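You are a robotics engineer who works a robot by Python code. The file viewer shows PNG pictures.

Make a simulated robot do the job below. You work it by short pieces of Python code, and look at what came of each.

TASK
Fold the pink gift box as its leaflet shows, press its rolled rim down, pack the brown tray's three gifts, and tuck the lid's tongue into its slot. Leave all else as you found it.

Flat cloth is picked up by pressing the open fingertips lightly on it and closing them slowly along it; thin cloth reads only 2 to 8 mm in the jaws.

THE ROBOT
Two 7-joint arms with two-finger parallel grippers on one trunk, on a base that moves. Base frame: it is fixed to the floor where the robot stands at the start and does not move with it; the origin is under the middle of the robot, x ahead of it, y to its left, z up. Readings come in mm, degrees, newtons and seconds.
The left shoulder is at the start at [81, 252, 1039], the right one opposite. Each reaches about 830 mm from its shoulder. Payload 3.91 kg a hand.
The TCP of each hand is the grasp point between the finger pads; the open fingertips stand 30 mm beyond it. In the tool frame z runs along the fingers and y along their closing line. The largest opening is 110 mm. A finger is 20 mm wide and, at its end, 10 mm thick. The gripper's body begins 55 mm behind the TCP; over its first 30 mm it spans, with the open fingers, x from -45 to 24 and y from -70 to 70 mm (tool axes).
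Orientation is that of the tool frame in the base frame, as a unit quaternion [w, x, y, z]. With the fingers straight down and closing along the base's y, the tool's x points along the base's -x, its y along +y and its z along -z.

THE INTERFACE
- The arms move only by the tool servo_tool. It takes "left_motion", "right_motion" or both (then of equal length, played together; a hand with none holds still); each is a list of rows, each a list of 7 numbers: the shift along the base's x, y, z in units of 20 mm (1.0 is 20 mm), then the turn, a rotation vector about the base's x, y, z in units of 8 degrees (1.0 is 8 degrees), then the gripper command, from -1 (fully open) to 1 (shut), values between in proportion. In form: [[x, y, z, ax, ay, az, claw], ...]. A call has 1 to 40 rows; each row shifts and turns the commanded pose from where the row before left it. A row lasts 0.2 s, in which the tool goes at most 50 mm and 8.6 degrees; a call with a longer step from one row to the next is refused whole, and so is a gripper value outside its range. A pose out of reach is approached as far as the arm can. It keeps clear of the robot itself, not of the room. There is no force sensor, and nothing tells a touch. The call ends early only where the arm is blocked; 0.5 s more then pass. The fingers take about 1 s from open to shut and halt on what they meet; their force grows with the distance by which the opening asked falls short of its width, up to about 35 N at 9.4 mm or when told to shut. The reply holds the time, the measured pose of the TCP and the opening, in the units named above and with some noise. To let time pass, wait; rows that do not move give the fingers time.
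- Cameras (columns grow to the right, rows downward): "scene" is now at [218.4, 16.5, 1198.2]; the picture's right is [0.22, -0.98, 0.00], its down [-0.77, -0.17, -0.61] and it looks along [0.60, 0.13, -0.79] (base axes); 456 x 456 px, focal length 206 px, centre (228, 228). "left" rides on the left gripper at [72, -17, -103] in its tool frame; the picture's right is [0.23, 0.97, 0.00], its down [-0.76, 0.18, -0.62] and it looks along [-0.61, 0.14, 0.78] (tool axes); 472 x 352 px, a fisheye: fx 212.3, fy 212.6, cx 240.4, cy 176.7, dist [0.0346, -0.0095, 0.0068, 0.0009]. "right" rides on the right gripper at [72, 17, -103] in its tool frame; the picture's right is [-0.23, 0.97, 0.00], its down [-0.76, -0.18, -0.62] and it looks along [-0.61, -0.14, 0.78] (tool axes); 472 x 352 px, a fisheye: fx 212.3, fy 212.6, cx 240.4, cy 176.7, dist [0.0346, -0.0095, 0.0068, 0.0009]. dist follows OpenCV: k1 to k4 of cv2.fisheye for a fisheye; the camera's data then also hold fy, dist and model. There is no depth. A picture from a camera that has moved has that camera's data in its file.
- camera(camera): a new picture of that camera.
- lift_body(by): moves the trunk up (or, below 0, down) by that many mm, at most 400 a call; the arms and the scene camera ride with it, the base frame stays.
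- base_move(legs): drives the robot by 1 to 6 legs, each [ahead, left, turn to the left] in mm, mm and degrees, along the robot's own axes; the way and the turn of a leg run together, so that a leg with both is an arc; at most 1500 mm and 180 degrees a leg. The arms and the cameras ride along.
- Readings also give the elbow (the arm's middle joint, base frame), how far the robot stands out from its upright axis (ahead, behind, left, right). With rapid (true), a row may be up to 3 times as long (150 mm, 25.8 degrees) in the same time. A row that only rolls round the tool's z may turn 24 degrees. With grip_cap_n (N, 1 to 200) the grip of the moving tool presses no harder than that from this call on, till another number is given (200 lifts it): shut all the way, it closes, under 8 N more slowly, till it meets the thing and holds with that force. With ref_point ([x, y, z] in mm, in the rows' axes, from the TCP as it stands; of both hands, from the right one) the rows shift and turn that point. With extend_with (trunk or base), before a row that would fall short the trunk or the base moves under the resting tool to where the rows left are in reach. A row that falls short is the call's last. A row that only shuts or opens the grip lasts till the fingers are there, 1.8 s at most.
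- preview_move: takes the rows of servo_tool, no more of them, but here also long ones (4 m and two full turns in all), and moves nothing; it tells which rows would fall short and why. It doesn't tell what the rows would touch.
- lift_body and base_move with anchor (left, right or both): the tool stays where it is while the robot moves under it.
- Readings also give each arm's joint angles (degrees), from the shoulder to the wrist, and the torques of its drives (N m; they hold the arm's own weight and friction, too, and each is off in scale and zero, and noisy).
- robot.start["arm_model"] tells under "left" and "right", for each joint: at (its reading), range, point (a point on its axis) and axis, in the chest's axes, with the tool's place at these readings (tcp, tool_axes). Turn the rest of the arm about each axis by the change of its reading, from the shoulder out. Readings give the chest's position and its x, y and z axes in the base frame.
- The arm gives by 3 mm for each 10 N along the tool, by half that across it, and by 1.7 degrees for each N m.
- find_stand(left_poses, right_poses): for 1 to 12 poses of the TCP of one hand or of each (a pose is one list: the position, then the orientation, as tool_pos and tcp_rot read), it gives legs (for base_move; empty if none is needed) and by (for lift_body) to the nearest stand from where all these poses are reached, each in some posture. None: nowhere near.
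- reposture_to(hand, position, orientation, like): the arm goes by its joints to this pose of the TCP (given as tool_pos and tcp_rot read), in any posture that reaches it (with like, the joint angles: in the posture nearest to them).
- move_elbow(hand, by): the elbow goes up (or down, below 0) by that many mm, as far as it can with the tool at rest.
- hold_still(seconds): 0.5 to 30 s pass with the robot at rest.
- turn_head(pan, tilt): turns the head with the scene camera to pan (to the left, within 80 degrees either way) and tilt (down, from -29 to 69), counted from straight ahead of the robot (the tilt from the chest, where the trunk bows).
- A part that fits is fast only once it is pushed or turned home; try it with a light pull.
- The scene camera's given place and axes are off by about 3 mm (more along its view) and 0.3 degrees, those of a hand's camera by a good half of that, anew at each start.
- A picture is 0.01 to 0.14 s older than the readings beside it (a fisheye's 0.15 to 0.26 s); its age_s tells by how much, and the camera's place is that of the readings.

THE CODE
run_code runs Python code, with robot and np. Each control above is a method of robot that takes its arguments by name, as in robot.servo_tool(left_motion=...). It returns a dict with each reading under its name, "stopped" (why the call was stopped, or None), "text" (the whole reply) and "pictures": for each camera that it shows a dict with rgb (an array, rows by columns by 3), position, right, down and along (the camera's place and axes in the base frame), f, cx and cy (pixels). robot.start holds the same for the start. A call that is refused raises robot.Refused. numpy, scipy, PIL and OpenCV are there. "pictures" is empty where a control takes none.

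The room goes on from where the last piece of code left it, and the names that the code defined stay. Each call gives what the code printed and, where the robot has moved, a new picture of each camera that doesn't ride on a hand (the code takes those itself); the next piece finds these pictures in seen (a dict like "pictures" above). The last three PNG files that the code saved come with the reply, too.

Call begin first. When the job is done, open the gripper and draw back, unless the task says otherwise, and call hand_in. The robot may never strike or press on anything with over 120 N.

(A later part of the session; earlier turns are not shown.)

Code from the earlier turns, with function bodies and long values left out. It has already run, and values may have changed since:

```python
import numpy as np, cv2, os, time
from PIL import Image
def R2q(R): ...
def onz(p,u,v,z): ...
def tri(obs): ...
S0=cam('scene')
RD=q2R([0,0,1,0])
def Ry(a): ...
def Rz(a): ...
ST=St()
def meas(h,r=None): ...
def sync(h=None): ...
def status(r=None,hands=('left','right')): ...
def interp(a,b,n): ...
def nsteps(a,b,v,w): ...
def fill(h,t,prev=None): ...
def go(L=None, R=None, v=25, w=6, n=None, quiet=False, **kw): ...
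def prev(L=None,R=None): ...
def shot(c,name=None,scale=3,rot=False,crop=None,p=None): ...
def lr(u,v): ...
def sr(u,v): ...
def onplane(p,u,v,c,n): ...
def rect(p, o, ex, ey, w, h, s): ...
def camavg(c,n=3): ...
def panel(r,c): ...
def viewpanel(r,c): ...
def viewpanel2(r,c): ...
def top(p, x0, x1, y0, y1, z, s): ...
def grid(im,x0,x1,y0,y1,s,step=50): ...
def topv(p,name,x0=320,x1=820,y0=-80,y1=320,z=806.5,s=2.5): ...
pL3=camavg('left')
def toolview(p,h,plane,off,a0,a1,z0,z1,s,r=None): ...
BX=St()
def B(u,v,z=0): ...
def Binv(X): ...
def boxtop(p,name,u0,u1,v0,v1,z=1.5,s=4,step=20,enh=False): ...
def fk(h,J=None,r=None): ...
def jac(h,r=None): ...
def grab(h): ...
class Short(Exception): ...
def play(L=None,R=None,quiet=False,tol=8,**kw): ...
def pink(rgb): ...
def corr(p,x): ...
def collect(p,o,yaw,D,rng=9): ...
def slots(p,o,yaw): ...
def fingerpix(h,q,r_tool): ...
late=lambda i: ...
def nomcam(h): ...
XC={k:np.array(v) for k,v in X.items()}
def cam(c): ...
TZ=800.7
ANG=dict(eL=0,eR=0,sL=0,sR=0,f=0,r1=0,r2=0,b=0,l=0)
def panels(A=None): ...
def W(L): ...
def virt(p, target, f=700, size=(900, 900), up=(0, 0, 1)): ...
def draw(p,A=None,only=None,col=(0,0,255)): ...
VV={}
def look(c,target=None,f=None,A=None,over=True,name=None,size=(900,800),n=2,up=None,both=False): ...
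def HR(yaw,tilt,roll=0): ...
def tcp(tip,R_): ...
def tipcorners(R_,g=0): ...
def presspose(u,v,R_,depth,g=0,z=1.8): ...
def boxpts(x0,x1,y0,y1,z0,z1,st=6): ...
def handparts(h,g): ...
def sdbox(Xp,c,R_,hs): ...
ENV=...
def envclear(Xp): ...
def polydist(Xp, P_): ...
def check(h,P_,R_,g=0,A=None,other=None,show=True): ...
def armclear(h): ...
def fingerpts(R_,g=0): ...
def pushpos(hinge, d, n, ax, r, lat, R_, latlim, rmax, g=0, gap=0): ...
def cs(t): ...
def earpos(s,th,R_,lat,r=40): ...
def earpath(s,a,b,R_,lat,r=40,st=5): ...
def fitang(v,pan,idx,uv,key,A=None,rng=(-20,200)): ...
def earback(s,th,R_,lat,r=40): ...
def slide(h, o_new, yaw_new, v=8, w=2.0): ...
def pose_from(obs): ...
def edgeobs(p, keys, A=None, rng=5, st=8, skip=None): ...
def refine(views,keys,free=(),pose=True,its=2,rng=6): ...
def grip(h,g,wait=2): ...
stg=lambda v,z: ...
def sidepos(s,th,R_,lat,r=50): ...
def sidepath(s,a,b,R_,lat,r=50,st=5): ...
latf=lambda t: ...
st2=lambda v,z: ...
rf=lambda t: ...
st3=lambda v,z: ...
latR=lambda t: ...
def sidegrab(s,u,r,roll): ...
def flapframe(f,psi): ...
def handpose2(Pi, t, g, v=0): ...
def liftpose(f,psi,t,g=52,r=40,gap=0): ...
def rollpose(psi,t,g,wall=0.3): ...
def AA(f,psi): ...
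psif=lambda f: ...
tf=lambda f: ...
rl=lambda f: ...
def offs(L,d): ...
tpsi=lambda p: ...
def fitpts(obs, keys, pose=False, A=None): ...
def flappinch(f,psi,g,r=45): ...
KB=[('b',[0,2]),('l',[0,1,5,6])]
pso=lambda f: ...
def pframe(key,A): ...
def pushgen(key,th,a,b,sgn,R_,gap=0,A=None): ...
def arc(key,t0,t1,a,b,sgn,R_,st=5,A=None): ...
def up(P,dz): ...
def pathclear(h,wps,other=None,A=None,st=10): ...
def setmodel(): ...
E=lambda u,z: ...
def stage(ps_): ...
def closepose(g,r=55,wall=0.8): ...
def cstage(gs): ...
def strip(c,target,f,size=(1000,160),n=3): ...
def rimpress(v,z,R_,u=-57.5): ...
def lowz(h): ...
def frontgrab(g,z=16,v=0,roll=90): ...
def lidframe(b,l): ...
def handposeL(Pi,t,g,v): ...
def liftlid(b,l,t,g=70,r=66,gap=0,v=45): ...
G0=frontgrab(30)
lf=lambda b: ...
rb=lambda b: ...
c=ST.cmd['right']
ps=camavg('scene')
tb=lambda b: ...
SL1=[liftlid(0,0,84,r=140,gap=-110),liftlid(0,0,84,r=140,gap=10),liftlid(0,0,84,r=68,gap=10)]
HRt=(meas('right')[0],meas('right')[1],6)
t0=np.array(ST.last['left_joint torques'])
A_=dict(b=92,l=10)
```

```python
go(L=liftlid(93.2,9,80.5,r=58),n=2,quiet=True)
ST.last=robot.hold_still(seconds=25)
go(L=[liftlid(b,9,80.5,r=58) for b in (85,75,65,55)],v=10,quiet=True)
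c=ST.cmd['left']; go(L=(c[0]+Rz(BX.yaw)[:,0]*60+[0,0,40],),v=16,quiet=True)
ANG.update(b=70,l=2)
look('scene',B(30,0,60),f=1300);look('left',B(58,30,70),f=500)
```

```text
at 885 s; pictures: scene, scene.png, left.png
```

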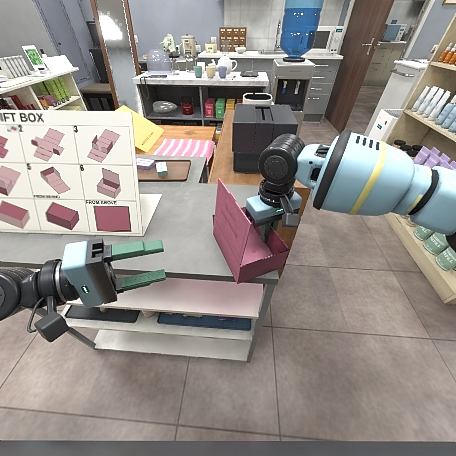

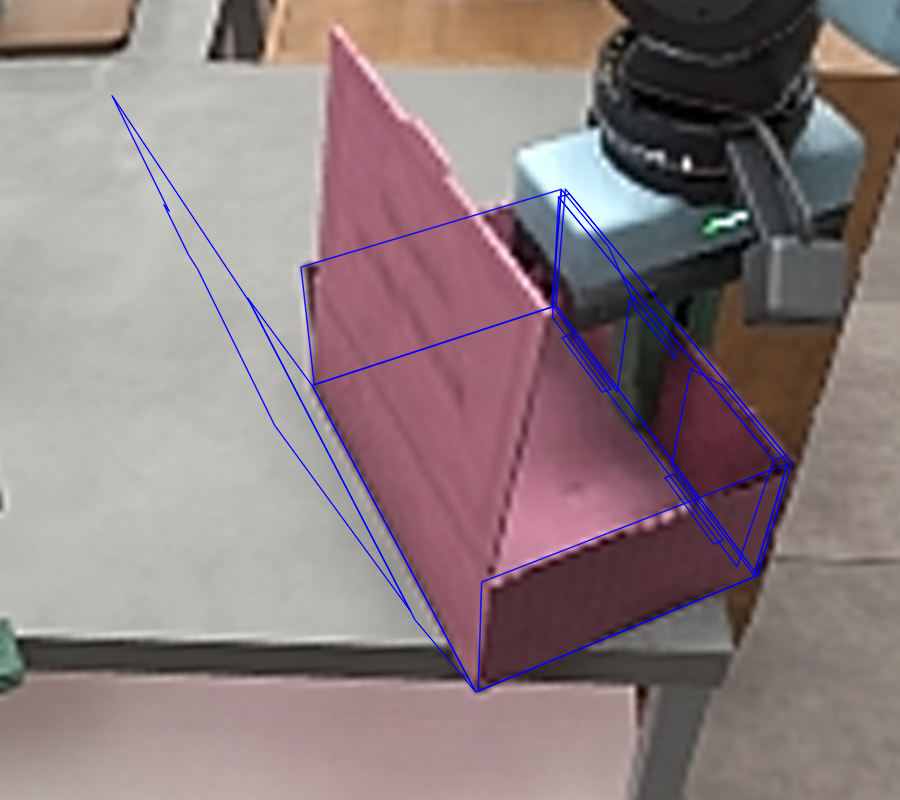

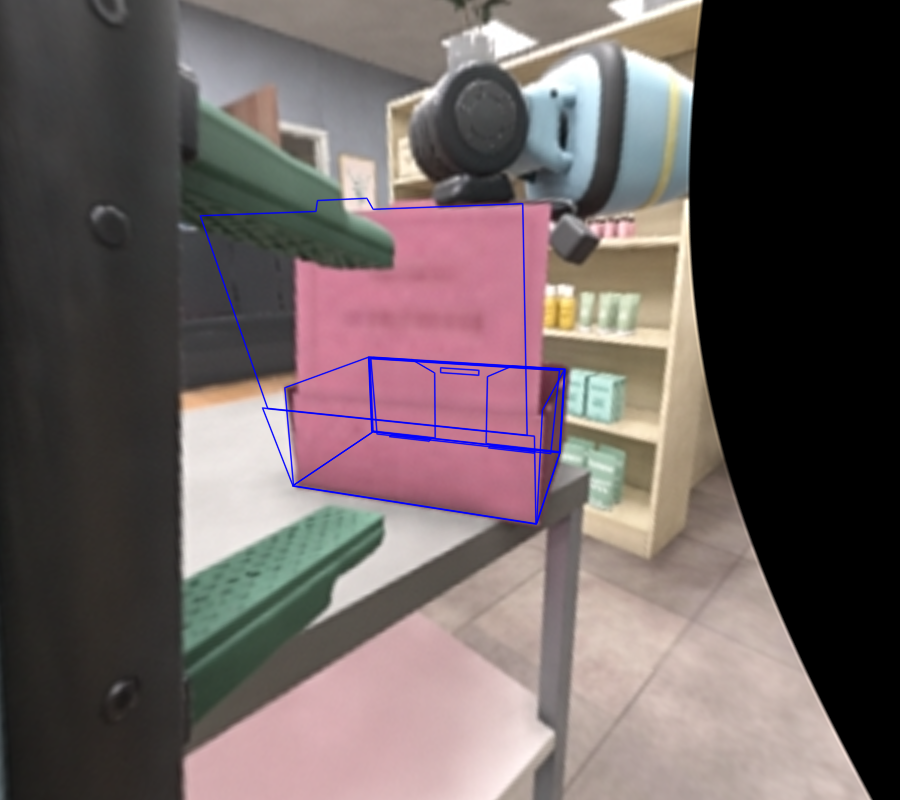

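```python
ANG.update(b=93,l=4)
v=VV['scene']; fitpts([(v,(333,26),'l',6),(v,(549,307),'l',1),(v,(489,580),'b',1),(VV['left'],(549,204),'l',1)],['b','l'])
R1=HR(180,45); R2=HR(180,45)
app=[(tcp(B(110,60,95),R1),R1,100)]
pathclear('left',app,HRt); prev(L=app+[(tcp(B(110,-60,95),R1),R1,100)])
go(L=app,v=16,quiet=True); ST.last=robot.hold_still(seconds=0.5)
a=strip('left',B(56,80,40),1100,size=(600,700),n=4)
pathclear('left',[(tcp(B(110,-60,95),R1),R1,100)],HRt)
go(L=(tcp(B(110,-60,95),R1),R1,100),v=16,quiet=True); ST.last=robot.hold_still(seconds=0.5); print(armclear('left'))
b=strip('left',B(56,-80,40),1100,size=(600,700),n=4)
Image.fromarray(np.hstack([b,a])).save('a.png')
```

```text
{'b': 93.9, 'l': 4.6} [] res mm [-0.  -2.8  0.3  2.   0.4  1.4  0.4 -0.4]
path: box (1000000000.0, None) env (62.9, 'tip', 'table', 0) other 92.4
every row is in reach
path: box (1000000000.0, None) env (78.4, 'body', 'leaf', 0) other 92.3
('left', 'leaf', 138)
at 891 s; pictures: scene, a.png
```

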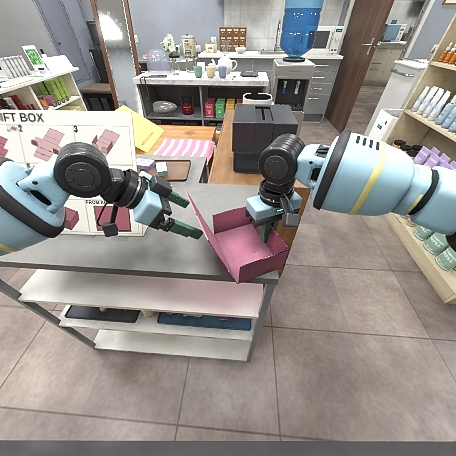

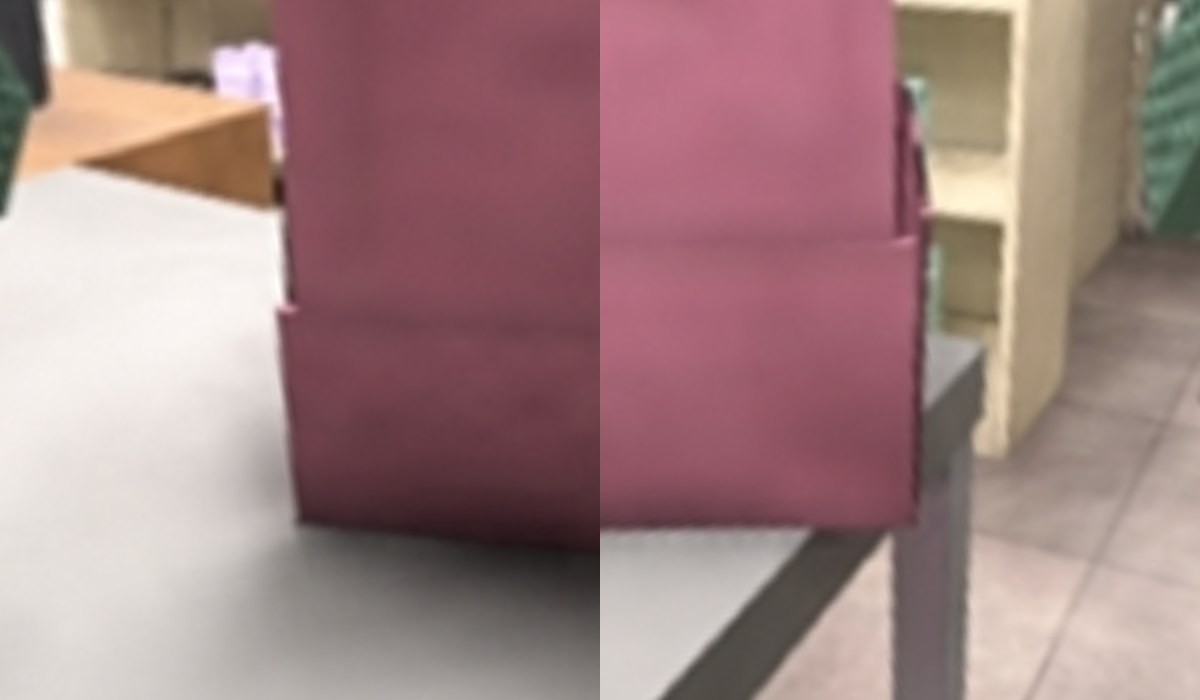

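```python
ANG.update(b=73,l=4)
check('left',*ST.cmd['left'])
look('scene',B(30,0,60),f=1300,name='a')
c=ST.cmd['left']; go(L=[(c[0]+Rz(BX.yaw)[:,0]*50,),([330,400,1000],Rz(-50)@Ry(-40)@RD)],v=16,quiet=True)
look('scene',B(30,0,60),f=1300)
```

```text
tip:table 87.9 [('l', 15.6)] | fing:leaf 84.6 [] | body:leaf 78.4 [] | cam:table 109.8 [] | wrist:leaf 126.2 []
at 895 s; pictures: scene, a.png, scene.png
```

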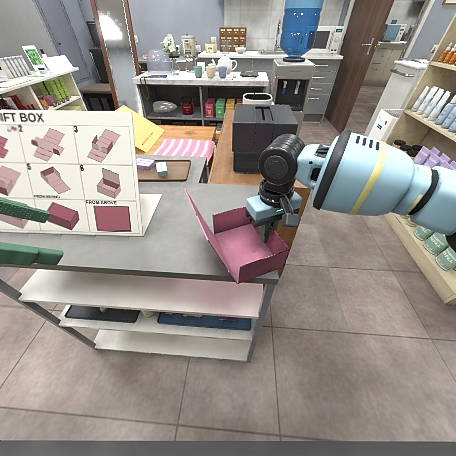

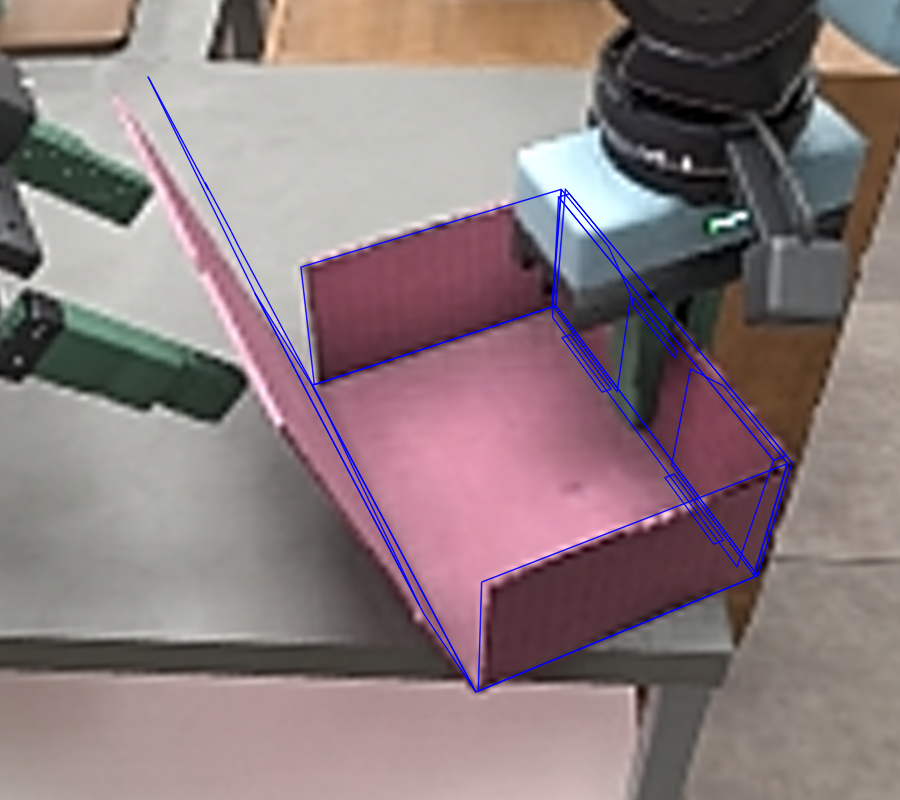

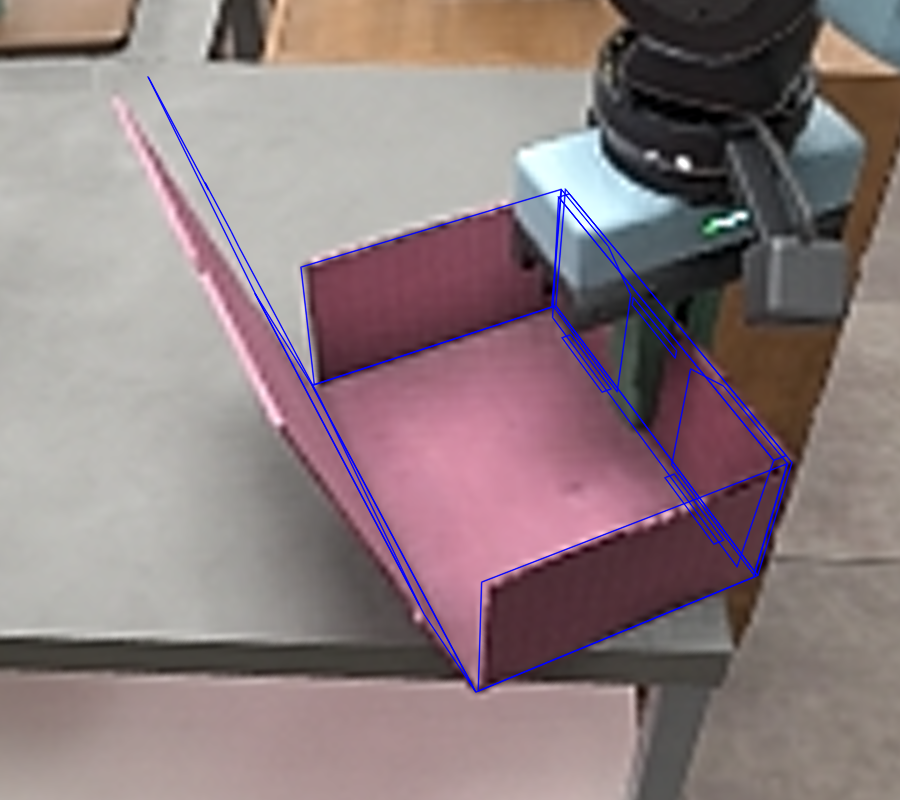

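```python
ANG.update(b=71,l=1.5)
slide('right',(490,95),86,v=5,w=2)
c=ST.cmd['right']; play(R=[(c[0],c[1],30)]*3,quiet=True,grip_cap_n=200)
go(R=[(c[0]+[0,0,80],),(c[0]+[-60,-150,150],)],v=14)
S0c=corr(S0,XC['scene']); pL3c=corr(pL3,XC['left'])
print('tin',tri([(S0c,*sr(390,419)),(pL3c,*lr(207,472))]))
print('purple',onz(S0c,*sr(459,394),TZ+30),'green',onz(S0c,*sr(511,416),TZ+30))
KC=[('sL',[0,3]),('sR',[2]),('l',[0,1,5,6]),('f',[0])]
look('scene',B(0,0,60),f=1300)
print(ST.last['text'])
```

```text
right pos [483.1  36.6 847.2] err [-1.1  1.   2. ] roterr [-0.4 -0.3  0.3] open 5.7 J [123.  18. -90.  79.  89. -90.  65.]
clock 898.5 stopped None
right pos [ 424.5 -112.7  996.1] err [0.3 1.7 0.9] roterr [-0.4 -0.3  0.2] open 29.6 J [ 137.   42.  -84.   98.  102. -103.   61.]
clock 904.0 stopped None
tin (array([807.8, 501.8, 819.7]), [array([0.1, 0.4]), array([0.1, 0.6])])
purple [862.5 438.  830.7] green [829.5 358.3 830.7]
clock: 904.0
left_tool_pos: [329.0, 400.6, 998.0]
left_tcp_rot: [0.31, 0.398, 0.851, -0.145]
left_opening: 100.2
left_joint angles: [105.1, 85.1, -50.0, 131.7, 105.2, -67.3, -2.0]
left_joint torques: [7.8, 3.08, 6.26, -1.89, 0.06, 0.81, -0.04]
left_elbow: [36.8, 691.0, 1047.6]
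right_tool_pos: [424.5, -112.7, 996.1]
right_tcp_rot: [0.003, 0.035, 0.999, -0.003]
right_opening: 29.6
right_joint angles: [137.0, 42.5, -84.3, 97.6, 101.8, -103.4, 60.9]
right_joint torques: [15.97, -0.01, 5.56, -0.14, 0.05, -0.09, 0.04]
right_elbow: [236.6, -343.1, 1108.0]
right joints allow a turn about the tool's z of: [110.0, -230.0]
trunk travel left (down, up): [-303.0, 212.0]
robot x, y, heading: [-100.1, 109.4, -0.1]
stands out: [575.0, 315.0, 652.0, 525.0]
chest position: [-38.4, 109.5, 1054.4]
chest axes: [[0.8353, 0.0001, -0.5498], [-0.0001, 1.0, 0.0], [0.5498, 0.0, 0.8353]]
head pan, tilt: [0.1, 45.1]
at 904 s; pictures: scene, scene.png
```

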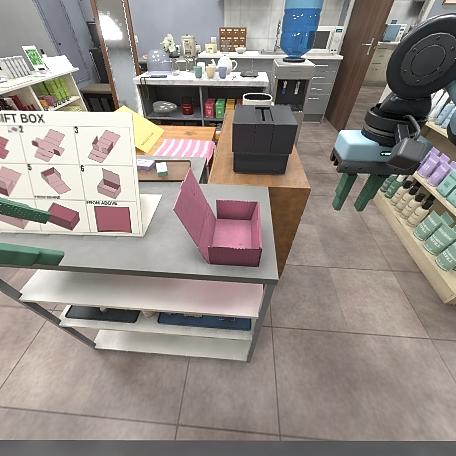

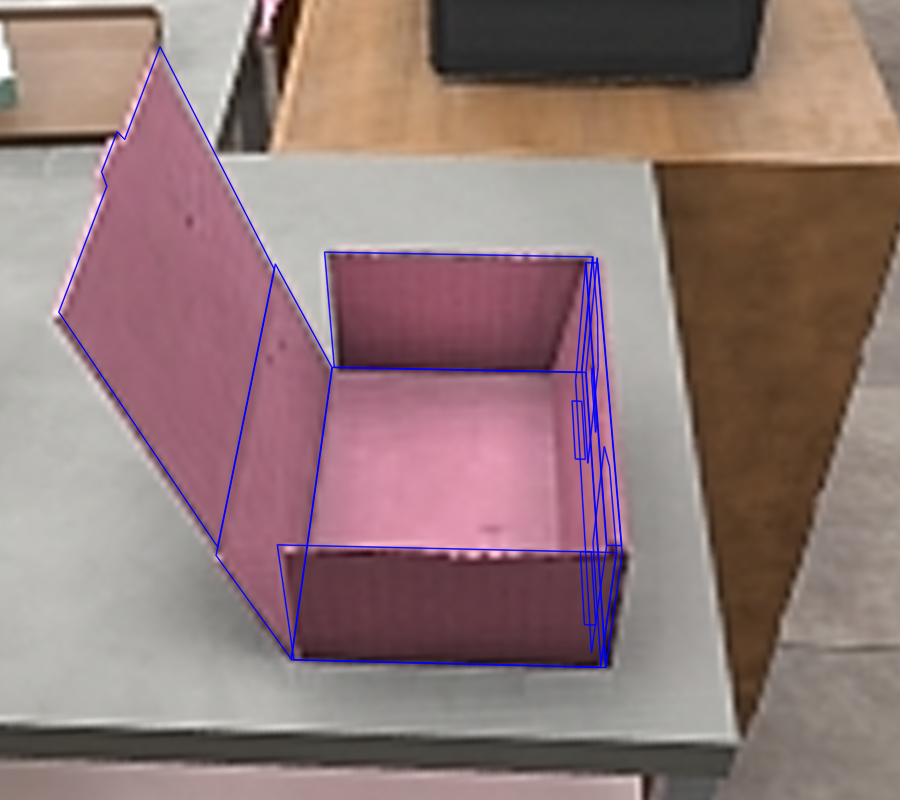

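```python
R1=HR(0,0,90)
go(R=(tcp(B(-30,0,85),R1),R1,90),v=18,quiet=True); ST.last=robot.hold_still(seconds=0.5)
look('right',B(-50,10,30),f=700,both=True,size=(650,900),n=4)
```

```text
at 907 s; pictures: scene, right.png
```

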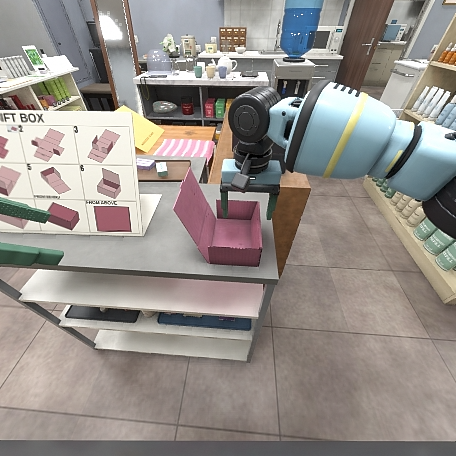

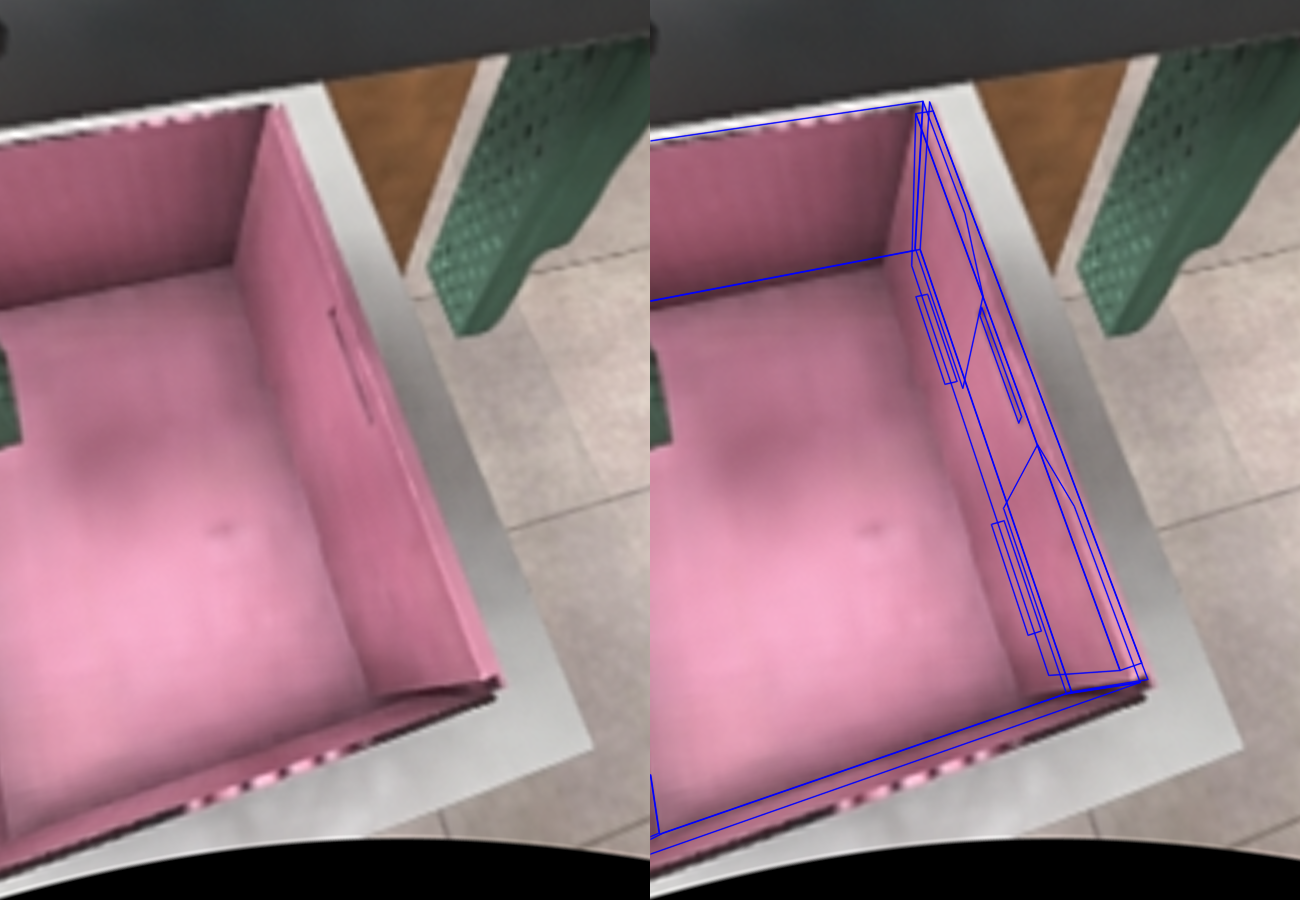

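```python
v=VV['right']; s=VV['scene']
ANG.update(r1=85,r2=87,sL=88)
fitpts([(v,(503,685),'f',1),(v,(279,104),'f',2),(s,(293,659),'base',2),(s,(607,665),'base',3),(s,(332,367),'base',1),(s,(160,47),'l',6),(s,(56,318),'l',1),(v,(495,697),'sL',3)],['sL','b'],pose=True)
G0=frontgrab(40)
go(R=[up(G0,70),up(G0,-1.5)],v=10)
c=ST.cmd['right']; play(R=[(c[0],c[1],20)]*3+[(c[0],c[1],0)]*6,grip_cap_n=11)
HRt=(meas('right')[0],meas('right')[1],6)
look('right',B(-50,30,40),f=620,over=False)
Rpr=HR(245,78,180); Pp=rimpress(58,71,Rpr); back=-Rz(BX.yaw+245)[:,0]
app=[([300,300,960],Rz(-40)@Ry(-70)@RD@Rz(-90),0),(Pp[0]+back*80+[0,0,25],Rpr,0),(Pp[0]+back*20+[0,0,8],Rpr,0),up(Pp,5)]
pathclear('left',app,HRt); prev(L=app+[Pp]); print(ST.last["left_joint angles"])
```

```text
{'sL': 88.1, 'b': 70.8} [489.1  94.7  86.1] res mm [-0.8 -0.9  0.6 -0.2 -0.6  1.  -0.2  1.6  0.   0.5 -0.8  0.4  0.4 -1.5  0.7 -0.3]
right pos [485.5  37.4 845.7] err [0.4 0.8 0.5] roterr [-0.2 -0.1  0.3] open 40.0 J [123.  17. -92.  78.  90. -88.  64.]
clock 909.9 stopped None
right pos [485.3  39.1 847.7] err [0.2 2.5 2.5] roterr [-0.1 -0.2  0.3] open 6.2 J [123.  17. -92.  78.  90. -88.  64.]
clock 914.1 stopped None
path: box (5.6, 'tip', 'eL', 3) env (61.1, 'body', 'table', 3) other 22.1
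left hand would fall short: row 1, 2, 3, 4, 5 (row 1: joint 4 at its end (1 is at the shoulder); short by 48.0 mm and 41.0 degrees; another posture of the arm reaches the last pose; with extend_with the robot looks for a place from which the rows are in reach)
[104.5, 85.1, -49.9, 131.8, 104.9, -67.0, -2.1]
at 914 s; pictures: scene, right.png
```

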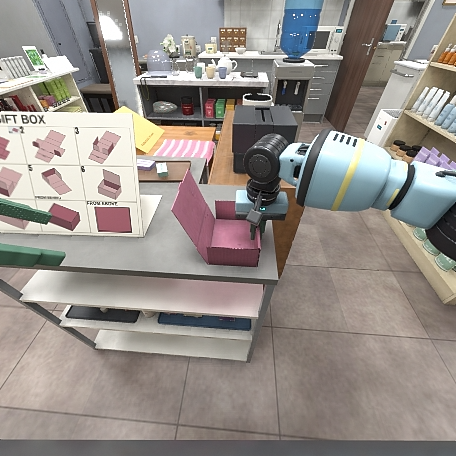

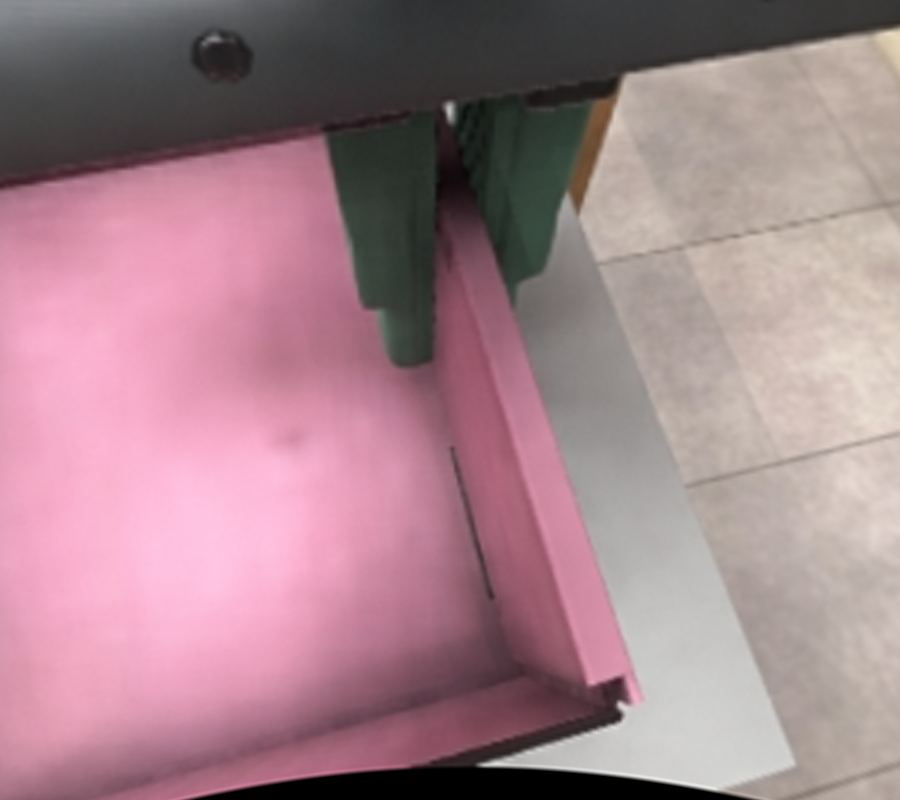

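```python
dd=Binv(meas('right')[0]); print(dd)
BX.o=BX.o+Rz(BX.yaw)[:,0]*(dd[0]+58.1)
Rpr=HR(245,78,0); Pp=rimpress(62,71,Rpr); back=-Rz(BX.yaw+245)[:,0]
app=[([340,230,930],HR(235,65),0),(Pp[0]+back*50+[0,0,15],Rpr,0),(Pp[0]+back*20+[0,0,8],Rpr,0),up(Pp,5)]
pathclear('left',app,HRt); prev(L=app+[Pp])
```

```text
[-55.7  -0.1  47. ]
path: box (5.8, 'tip', 'eL', 3) env (76.0, 'tip', 'table', 3) other 16.3
left hand would fall short: row 1, 2, 3, 4, 5 (row 1: joint 4 at its end (1 is at the shoulder); short by 92.0 mm and 14.0 degrees; another posture of the arm reaches the last pose; with extend_with the robot looks for a place from which the rows are in reach)
at 914 s; pictures: scene
```

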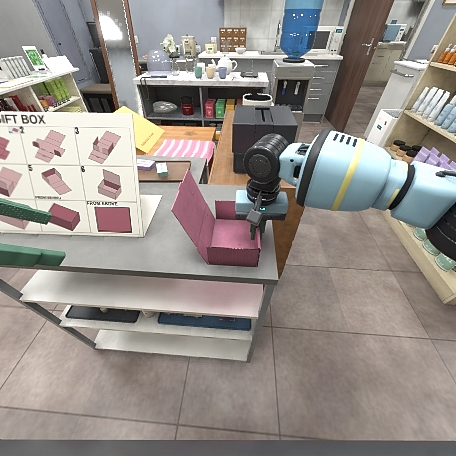

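```python
Rw=Rz(-65)@Ry(-45)@RD
app=[([335,330,960],Rw,0),([335,120,920],Rw,0),([350,70,905],HR(225,65),0),(Pp[0]+back*30+[0,0,10],Rpr,0),up(Pp,5)]
pathclear('left',app,HRt); prev(L=app+[Pp])
```

```text
path: box (5.8, 'tip', 'eL', 4) env (76.0, 'tip', 'table', 4) other 16.3
every row is in reach
at 914 s; pictures: scene
```

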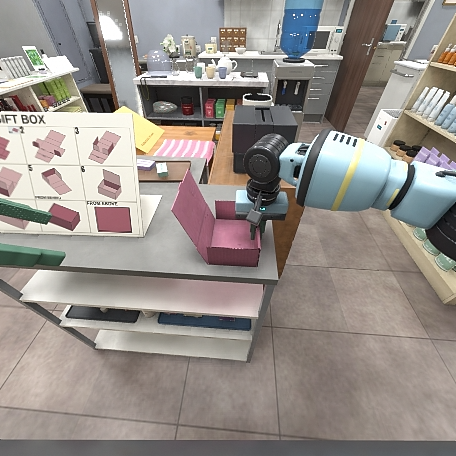

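```python
go(L=app[:3],v=16,quiet=True); print(armclear('left')); go(L=app[3:],v=8); print(armclear('left'))
c=ST.cmd['right']; play(R=[(c[0],c[1],0)]*3,tol=22,grip_cap_n=5)
t0=np.array(ST.last['left_joint torques'])
for k in range(17):
    c=ST.cmd['left']; r=play(L=[(c[0]-[0,0,0.75],c[1],0),(c[0]-[0,0,1.5],c[1],0)],tol=25,quiet=True)
    F=np.linalg.lstsq(jac('left'),np.array(r['left_joint torques'])-t0,rcond=None)[0]
    print(k,'tip z',round(lowz('left'),2),'err',meas('left')[0]-ST.cmd['left'][0],'F',F,'R',meas('right')[0],meas('right')[2])
    if F[2]<-27: break
look('right',B(-55,45,50),f=620,over=False);look('scene',B(-40,30,60),f=1600)
```

```text
('left', 'table', 90)
left pos [401.2  57.  889.1] err [ 1.6 -0.1 -3.6] roterr [ 0.1  0.3 -0.2] open 0.0 J [ 81.  18. -72. 124. -11. -71.  60.]
clock 921.7 stopped None
('left', 'table', 84)
right pos [485.3  39.1 847.6] err [0.2 2.5 2.4] roterr [-0.1 -0.2  0.3] open 6.1 J [124.  17. -91.  78.  90. -89.  64.]
clock 922.4 stopped None
0 tip z 71.12 err [ 0.1  0.7 -3.2] F [ 1.7 -1.  -0.5] R [485.3  39.1 847.6] 6.1
1 tip z 70.3 err [-1.2 -1.1 -2.6] F [ 0.8 -1.3 -2. ] R [485.3  39.1 847.4] 6.1
2 tip z 69.88 err [-1.6 -1.2 -1.6] F [ 1.1 -0.7 -4.8] R [485.3  39.1 847.2] 6.1
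3 tip z 70.06 err [-0.5 -1.1 -0. ] F [ 1.2 -0.8 -6.8] R [485.3  39.1 847.2] 6.1
4 tip z 69.92 err [-0.3 -1.3  1.2] F [ 1.   0.2 -9.6] R [485.2  39.1 847.2] 6.1
5 tip z 70.68 err [ 1.  -1.3  3.3] F [  0.9  -1.8 -11.2] R [485.1  39.2 847.2] 6.2
6 tip z 69.66 err [ 0.4 -2.2  3.7] F [  1.6  -0.4 -14.6] R [485.1  39.2 847.2] 6.2
7 tip z 69.58 err [ 0.4 -2.2  5. ] F [  0.3   2.2 -15.8] R [485.1  39.1 847.2] 6.2
8 tip z 69.4 err [ 0.2 -2.   6.2] F [  1.7   1.2 -16.6] R [485.   39.2 847.2] 6.2
9 tip z 68.65 err [-1.7 -1.3  6.9] F [  0.    1.4 -20.4] R [484.4  39.1 845.4] 6.2
10 tip z 68.42 err [-1.8 -1.2  8.1] F [ -0.7   1.4 -22.2] R [484.3  39.1 845.4] 6.7
11 tip z 68.89 err [-1.1 -0.4  9.9] F [ -0.2   0.6 -25.6] R [484.3  39.1 845.4] 6.7
12 tip z 68.89 err [-1.2 -0.4 11.2] F [ -0.5   1.1 -27.5] R [484.2  39.1 845.4] 6.7
at 930 s; pictures: scene, right.png, scene.png
```

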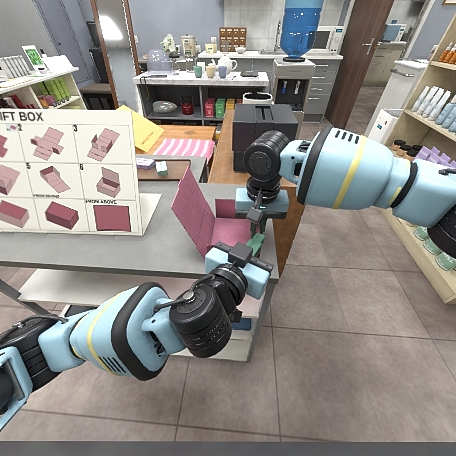

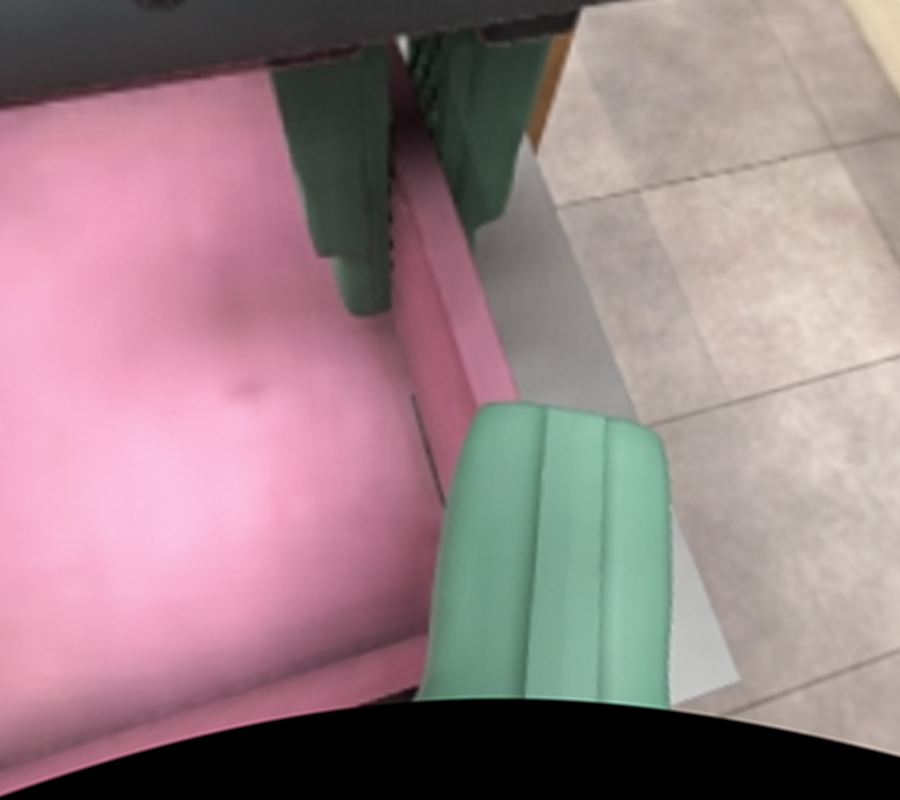

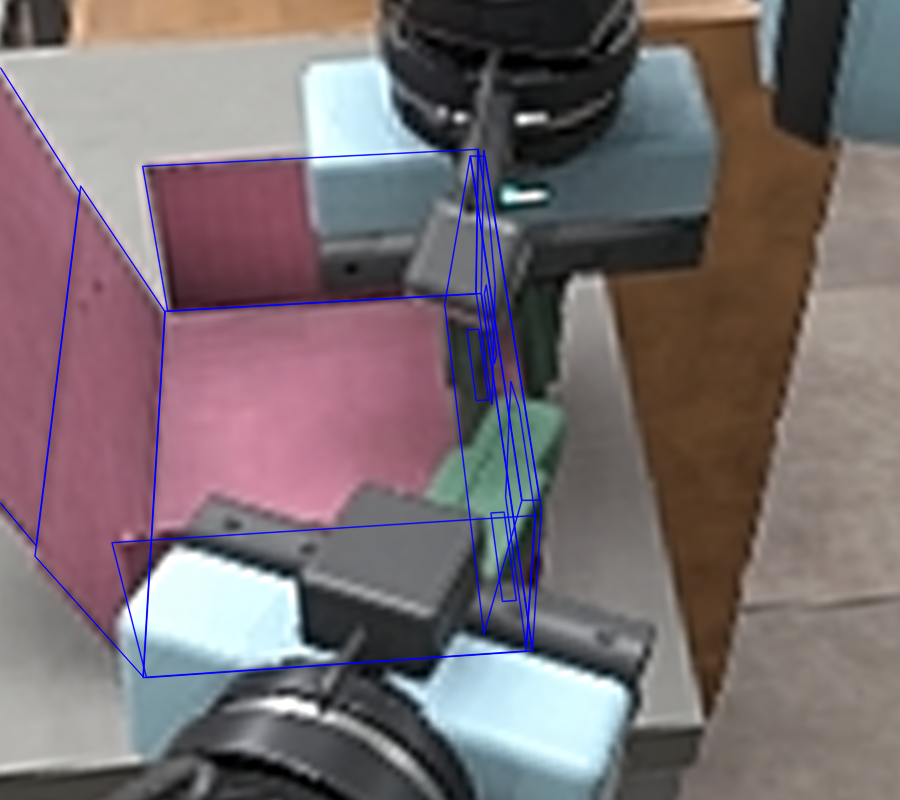

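```python
c=ST.cmd['left']; play(L=[(c[0]-[0,0,1],c[1],0),(c[0]-[0,0,2],c[1],0)],tol=25,quiet=True)
ST.last=robot.hold_still(seconds=25)
c=ST.cmd['right']; play(R=[(c[0],c[1],11)]*3+[(c[0],c[1],30)]*3,quiet=True,grip_cap_n=200)
ST.last=robot.hold_still(seconds=15); print(lowz('left'))
go(L=up(Pp,8),v=3,tol=25,quiet=True)
go(L=[(Pp[0]+back*30+[0,0,12],Rpr,0),app[2],app[1]],v=14,quiet=True)
ANG.update(r1=90,r2=90,sL=90)
look('right',B(-50,30,40),f=620,over=False,name='a')
go(R=[(c[0]+[0,0,80],),(tcp(B(-30,0,85),R1),R1,90)],v=12,quiet=True); ST.last=robot.hold_still(seconds=5)
look('right',B(-50,10,30),f=700,both=True,size=(650,900),n=4)
```

```text
67.05763492020628
at 986 s; pictures: scene, a.png, right.png
```

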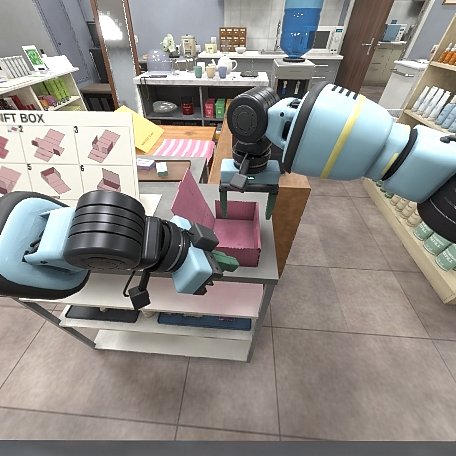

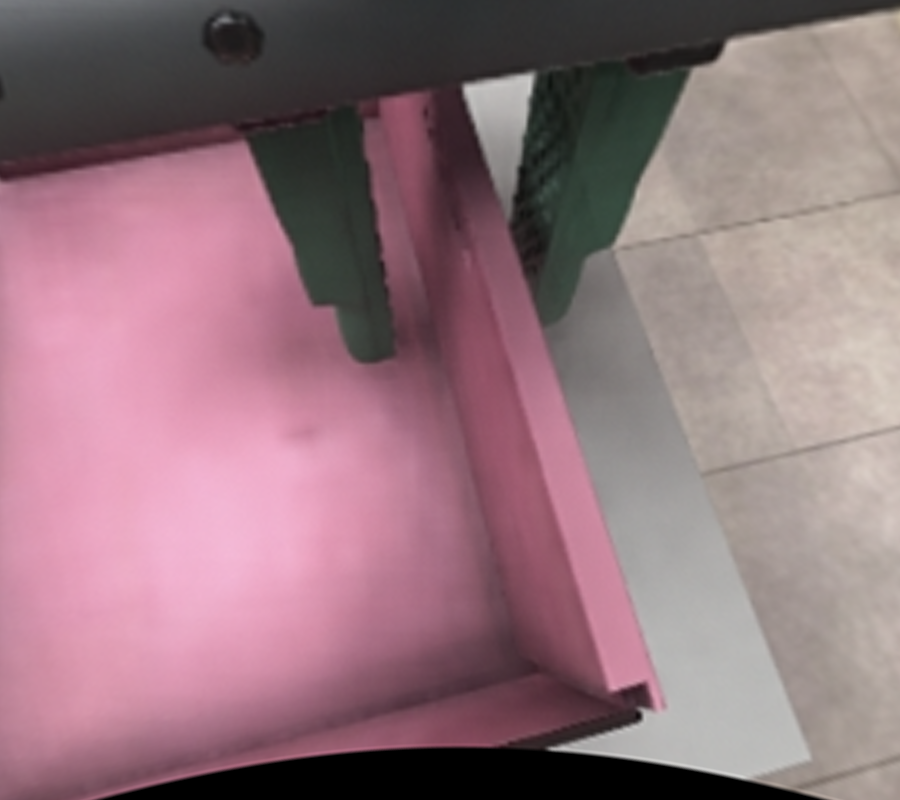

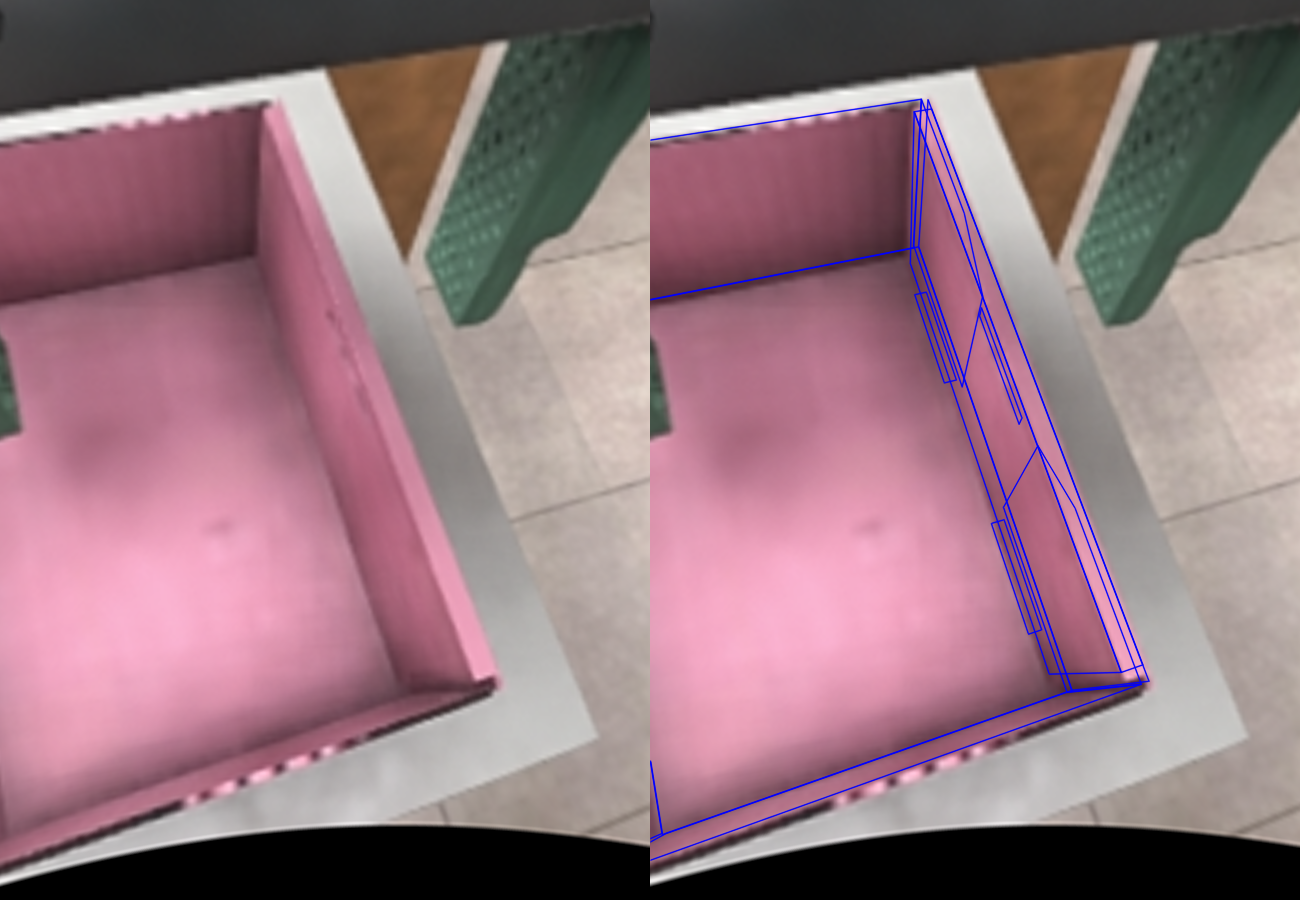

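```python
go(R=[(ST.cmd['right'][0]+[0,-20,60],),([380,-170,1000],Rz(20)@RD,110)],L=[app[0],([330,400,1020],Rz(-20)@Ry(-10)@RD,110)],v=18,quiet=True)
r=robot.lift_body(by=200); ST.last=r; sync(); print(r['text'])
for nm,ps_ in dict(green=[830,358,835],purple=[862,438,835],tin=[808,502,835]).items():
    for tl in (0,20):
        q=R2q(Ry(-tl)@RD); print(nm,tl,robot.find_stand(left_poses=[ps_+q])['text'])
ST.last=robot.turn_head(pan=20,tilt=40)
shot('scene',scale=3)
```

```text
clock: 995.0
left_tool_pos: [329.8, 399.4, 1213.3]
left_tcp_rot: [0.084, 0.17, 0.982, -0.019]
left_opening: 110.1
left_joint angles: [91.5, 52.9, -51.1, 109.9, 90.3, -113.6, 34.5]
left_joint torques: [14.47, 0.74, 6.33, -0.69, -0.02, 0.18, -0.01]
left_elbow: [130.6, 614.5, 1236.1]
right_tool_pos: [380.6, -168.6, 1200.0]
right_tcp_rot: [0.002, -0.177, 0.984, 0.001]
right_opening: 109.1
right_joint angles: [99.0, 44.2, -64.1, 92.3, 90.2, -115.0, 27.6]
right_joint torques: [17.26, 2.48, 5.24, 1.92, 0.2, -0.14, 0.01]
right_elbow: [171.7, -352.5, 1260.6]
trunk travel left (down, up): [-504.0, 10.0]
robot x, y, heading: [-100.0, 109.4, -0.1]
stands out: [533.0, 280.0, 583.0, 543.0]
chest position: [-106.2, 110.2, 1253.6]
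chest axes: [[0.9847, 0.0, -0.174], [0.0, 1.0, 0.0], [0.174, 0.0, 0.9847]]
head pan, tilt: [0.1, 45.1]
green 0 legs: [[150.0, 150.0, 0.0], [0.0, 0.0, -60.0]]
by: -200.0
green 20 legs: [[150.0, 0.0, 0.0], [0.0, 0.0, -30.0]]
by: -300.0
purple 0 legs: [[150.0, 225.0, 0.0], [0.0, 0.0, -60.0]]
by: -200.0
purple 20 legs: [[150.0, 150.0, 0.0], [0.0, 0.0, -60.0]]
by: -200.0
tin 0 legs: [[150.0, 225.0, 0.0], [0.0, 0.0, -60.0]]
by: -200.0
tin 20 legs: [[150.0, 75.0, 0.0], [0.0, 0.0, -30.0]]
by: -200.0
at 996 s; pictures: scene, scene.png
```

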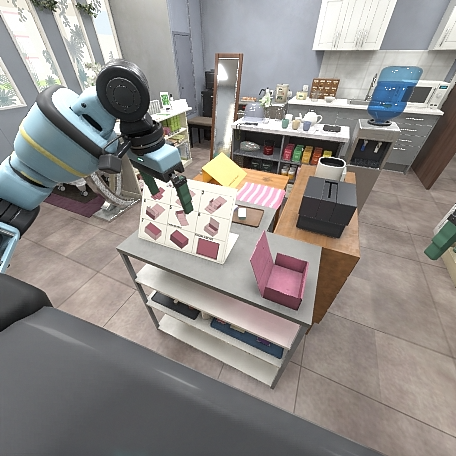

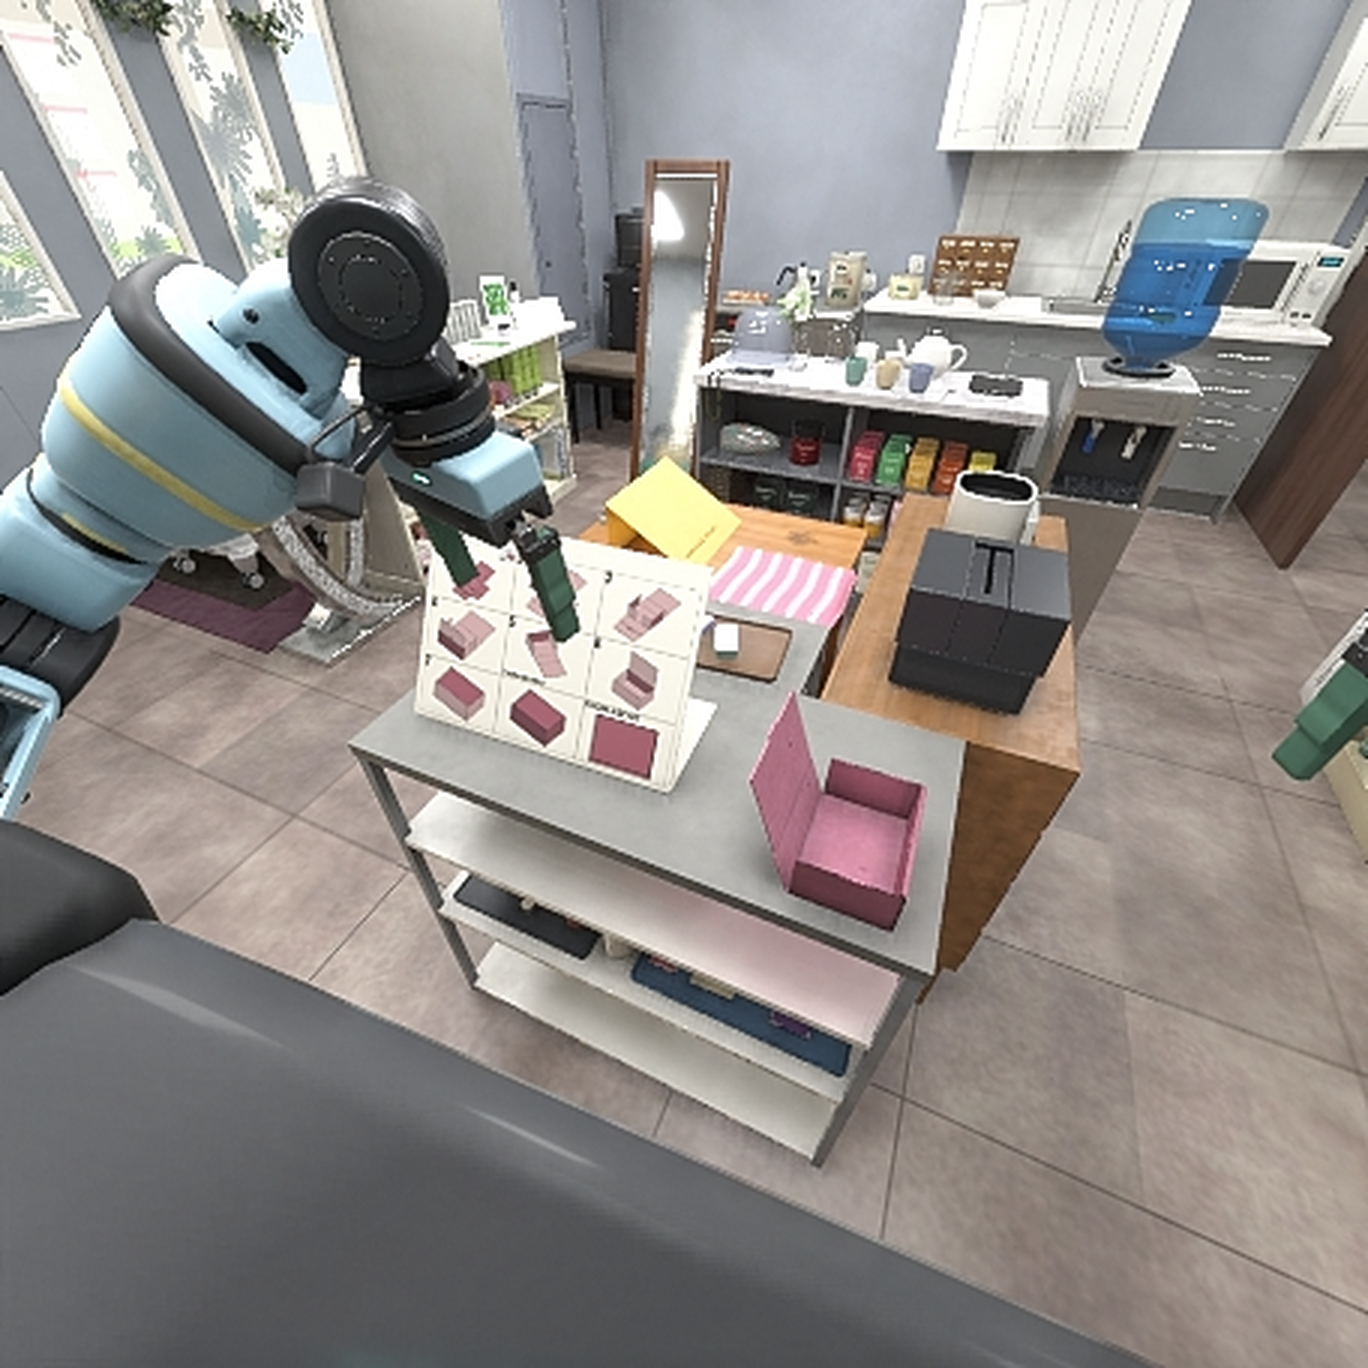

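```python
print(ENV)
status()
shot('scene')
```

```text
{'table': (array([587.9, 432.9, 786.7]), array([[ 1. ,  0.1,  0. ],
       [-0.1,  1. , -0. ],
       [-0. ,  0. ,  1. ]]), array([186., 450.,  14.])), 'leg': (array([394.5,  17.4, 400. ]), array([[ 1. ,  0.1,  0. ],
       [-0.1,  1. , -0. ],
       [-0. ,  0. ,  1. ]]), array([ 22.,  22., 390.])), 'leaf': (array([586.4, 549.8, 931.7]), array([[-0. ,  0.5, -0.9],
       [-1. , -0. ,  0. ],
       [ 0. ,  0.9,  0.5]]), array([214., 155.,   5.])), 'leafback': (array([600. , 552. , 803.7]), array([[ 1.,  0.,  0.],
       [-0.,  1., -0.],
       [-0.,  0.,  1.]]), array([100., 216.,   4.])), 'cab': (array([1040.,  -20.,  400.]), array([[ 1. ,  0.1,  0. ],
       [-0.1,  1. , -0. ],
       [-0. ,  0. ,  1. ]]), array([298., 200., 400.])), 'table2': (array([870. , 560. , 786.7]), array([[ 1. ,  0.1,  0. ],
       [-0.1,  1. , -0. ],
       [-0. ,  0. ,  1. ]]), array([110., 350.,  14.])), 'machine': (array([950., -20., 900.]), array([[ 1. ,  0.1,  0. ],
       [-0.1,  1. , -0. ],
       [-0. ,  0. ,  1. ]]), array([135., 125., 110.]))}
left pos [ 328.7  399.6 1214.6] err [-1.1  0.2  1.3] roterr [ 0.1 -0.3 -0.1] open 110.1 J [  92.   53.  -51.  110.   90. -114.   34.]
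right pos [ 378.6 -168.5 1200.8] err [-2.   0.1  0.8] roterr [-0.1 -0.1 -0. ] open 109.1 J [  99.   44.  -64.   92.   90. -115.   28.]
clock 996.2 stopped None
at 996 s; pictures: scene.png
```

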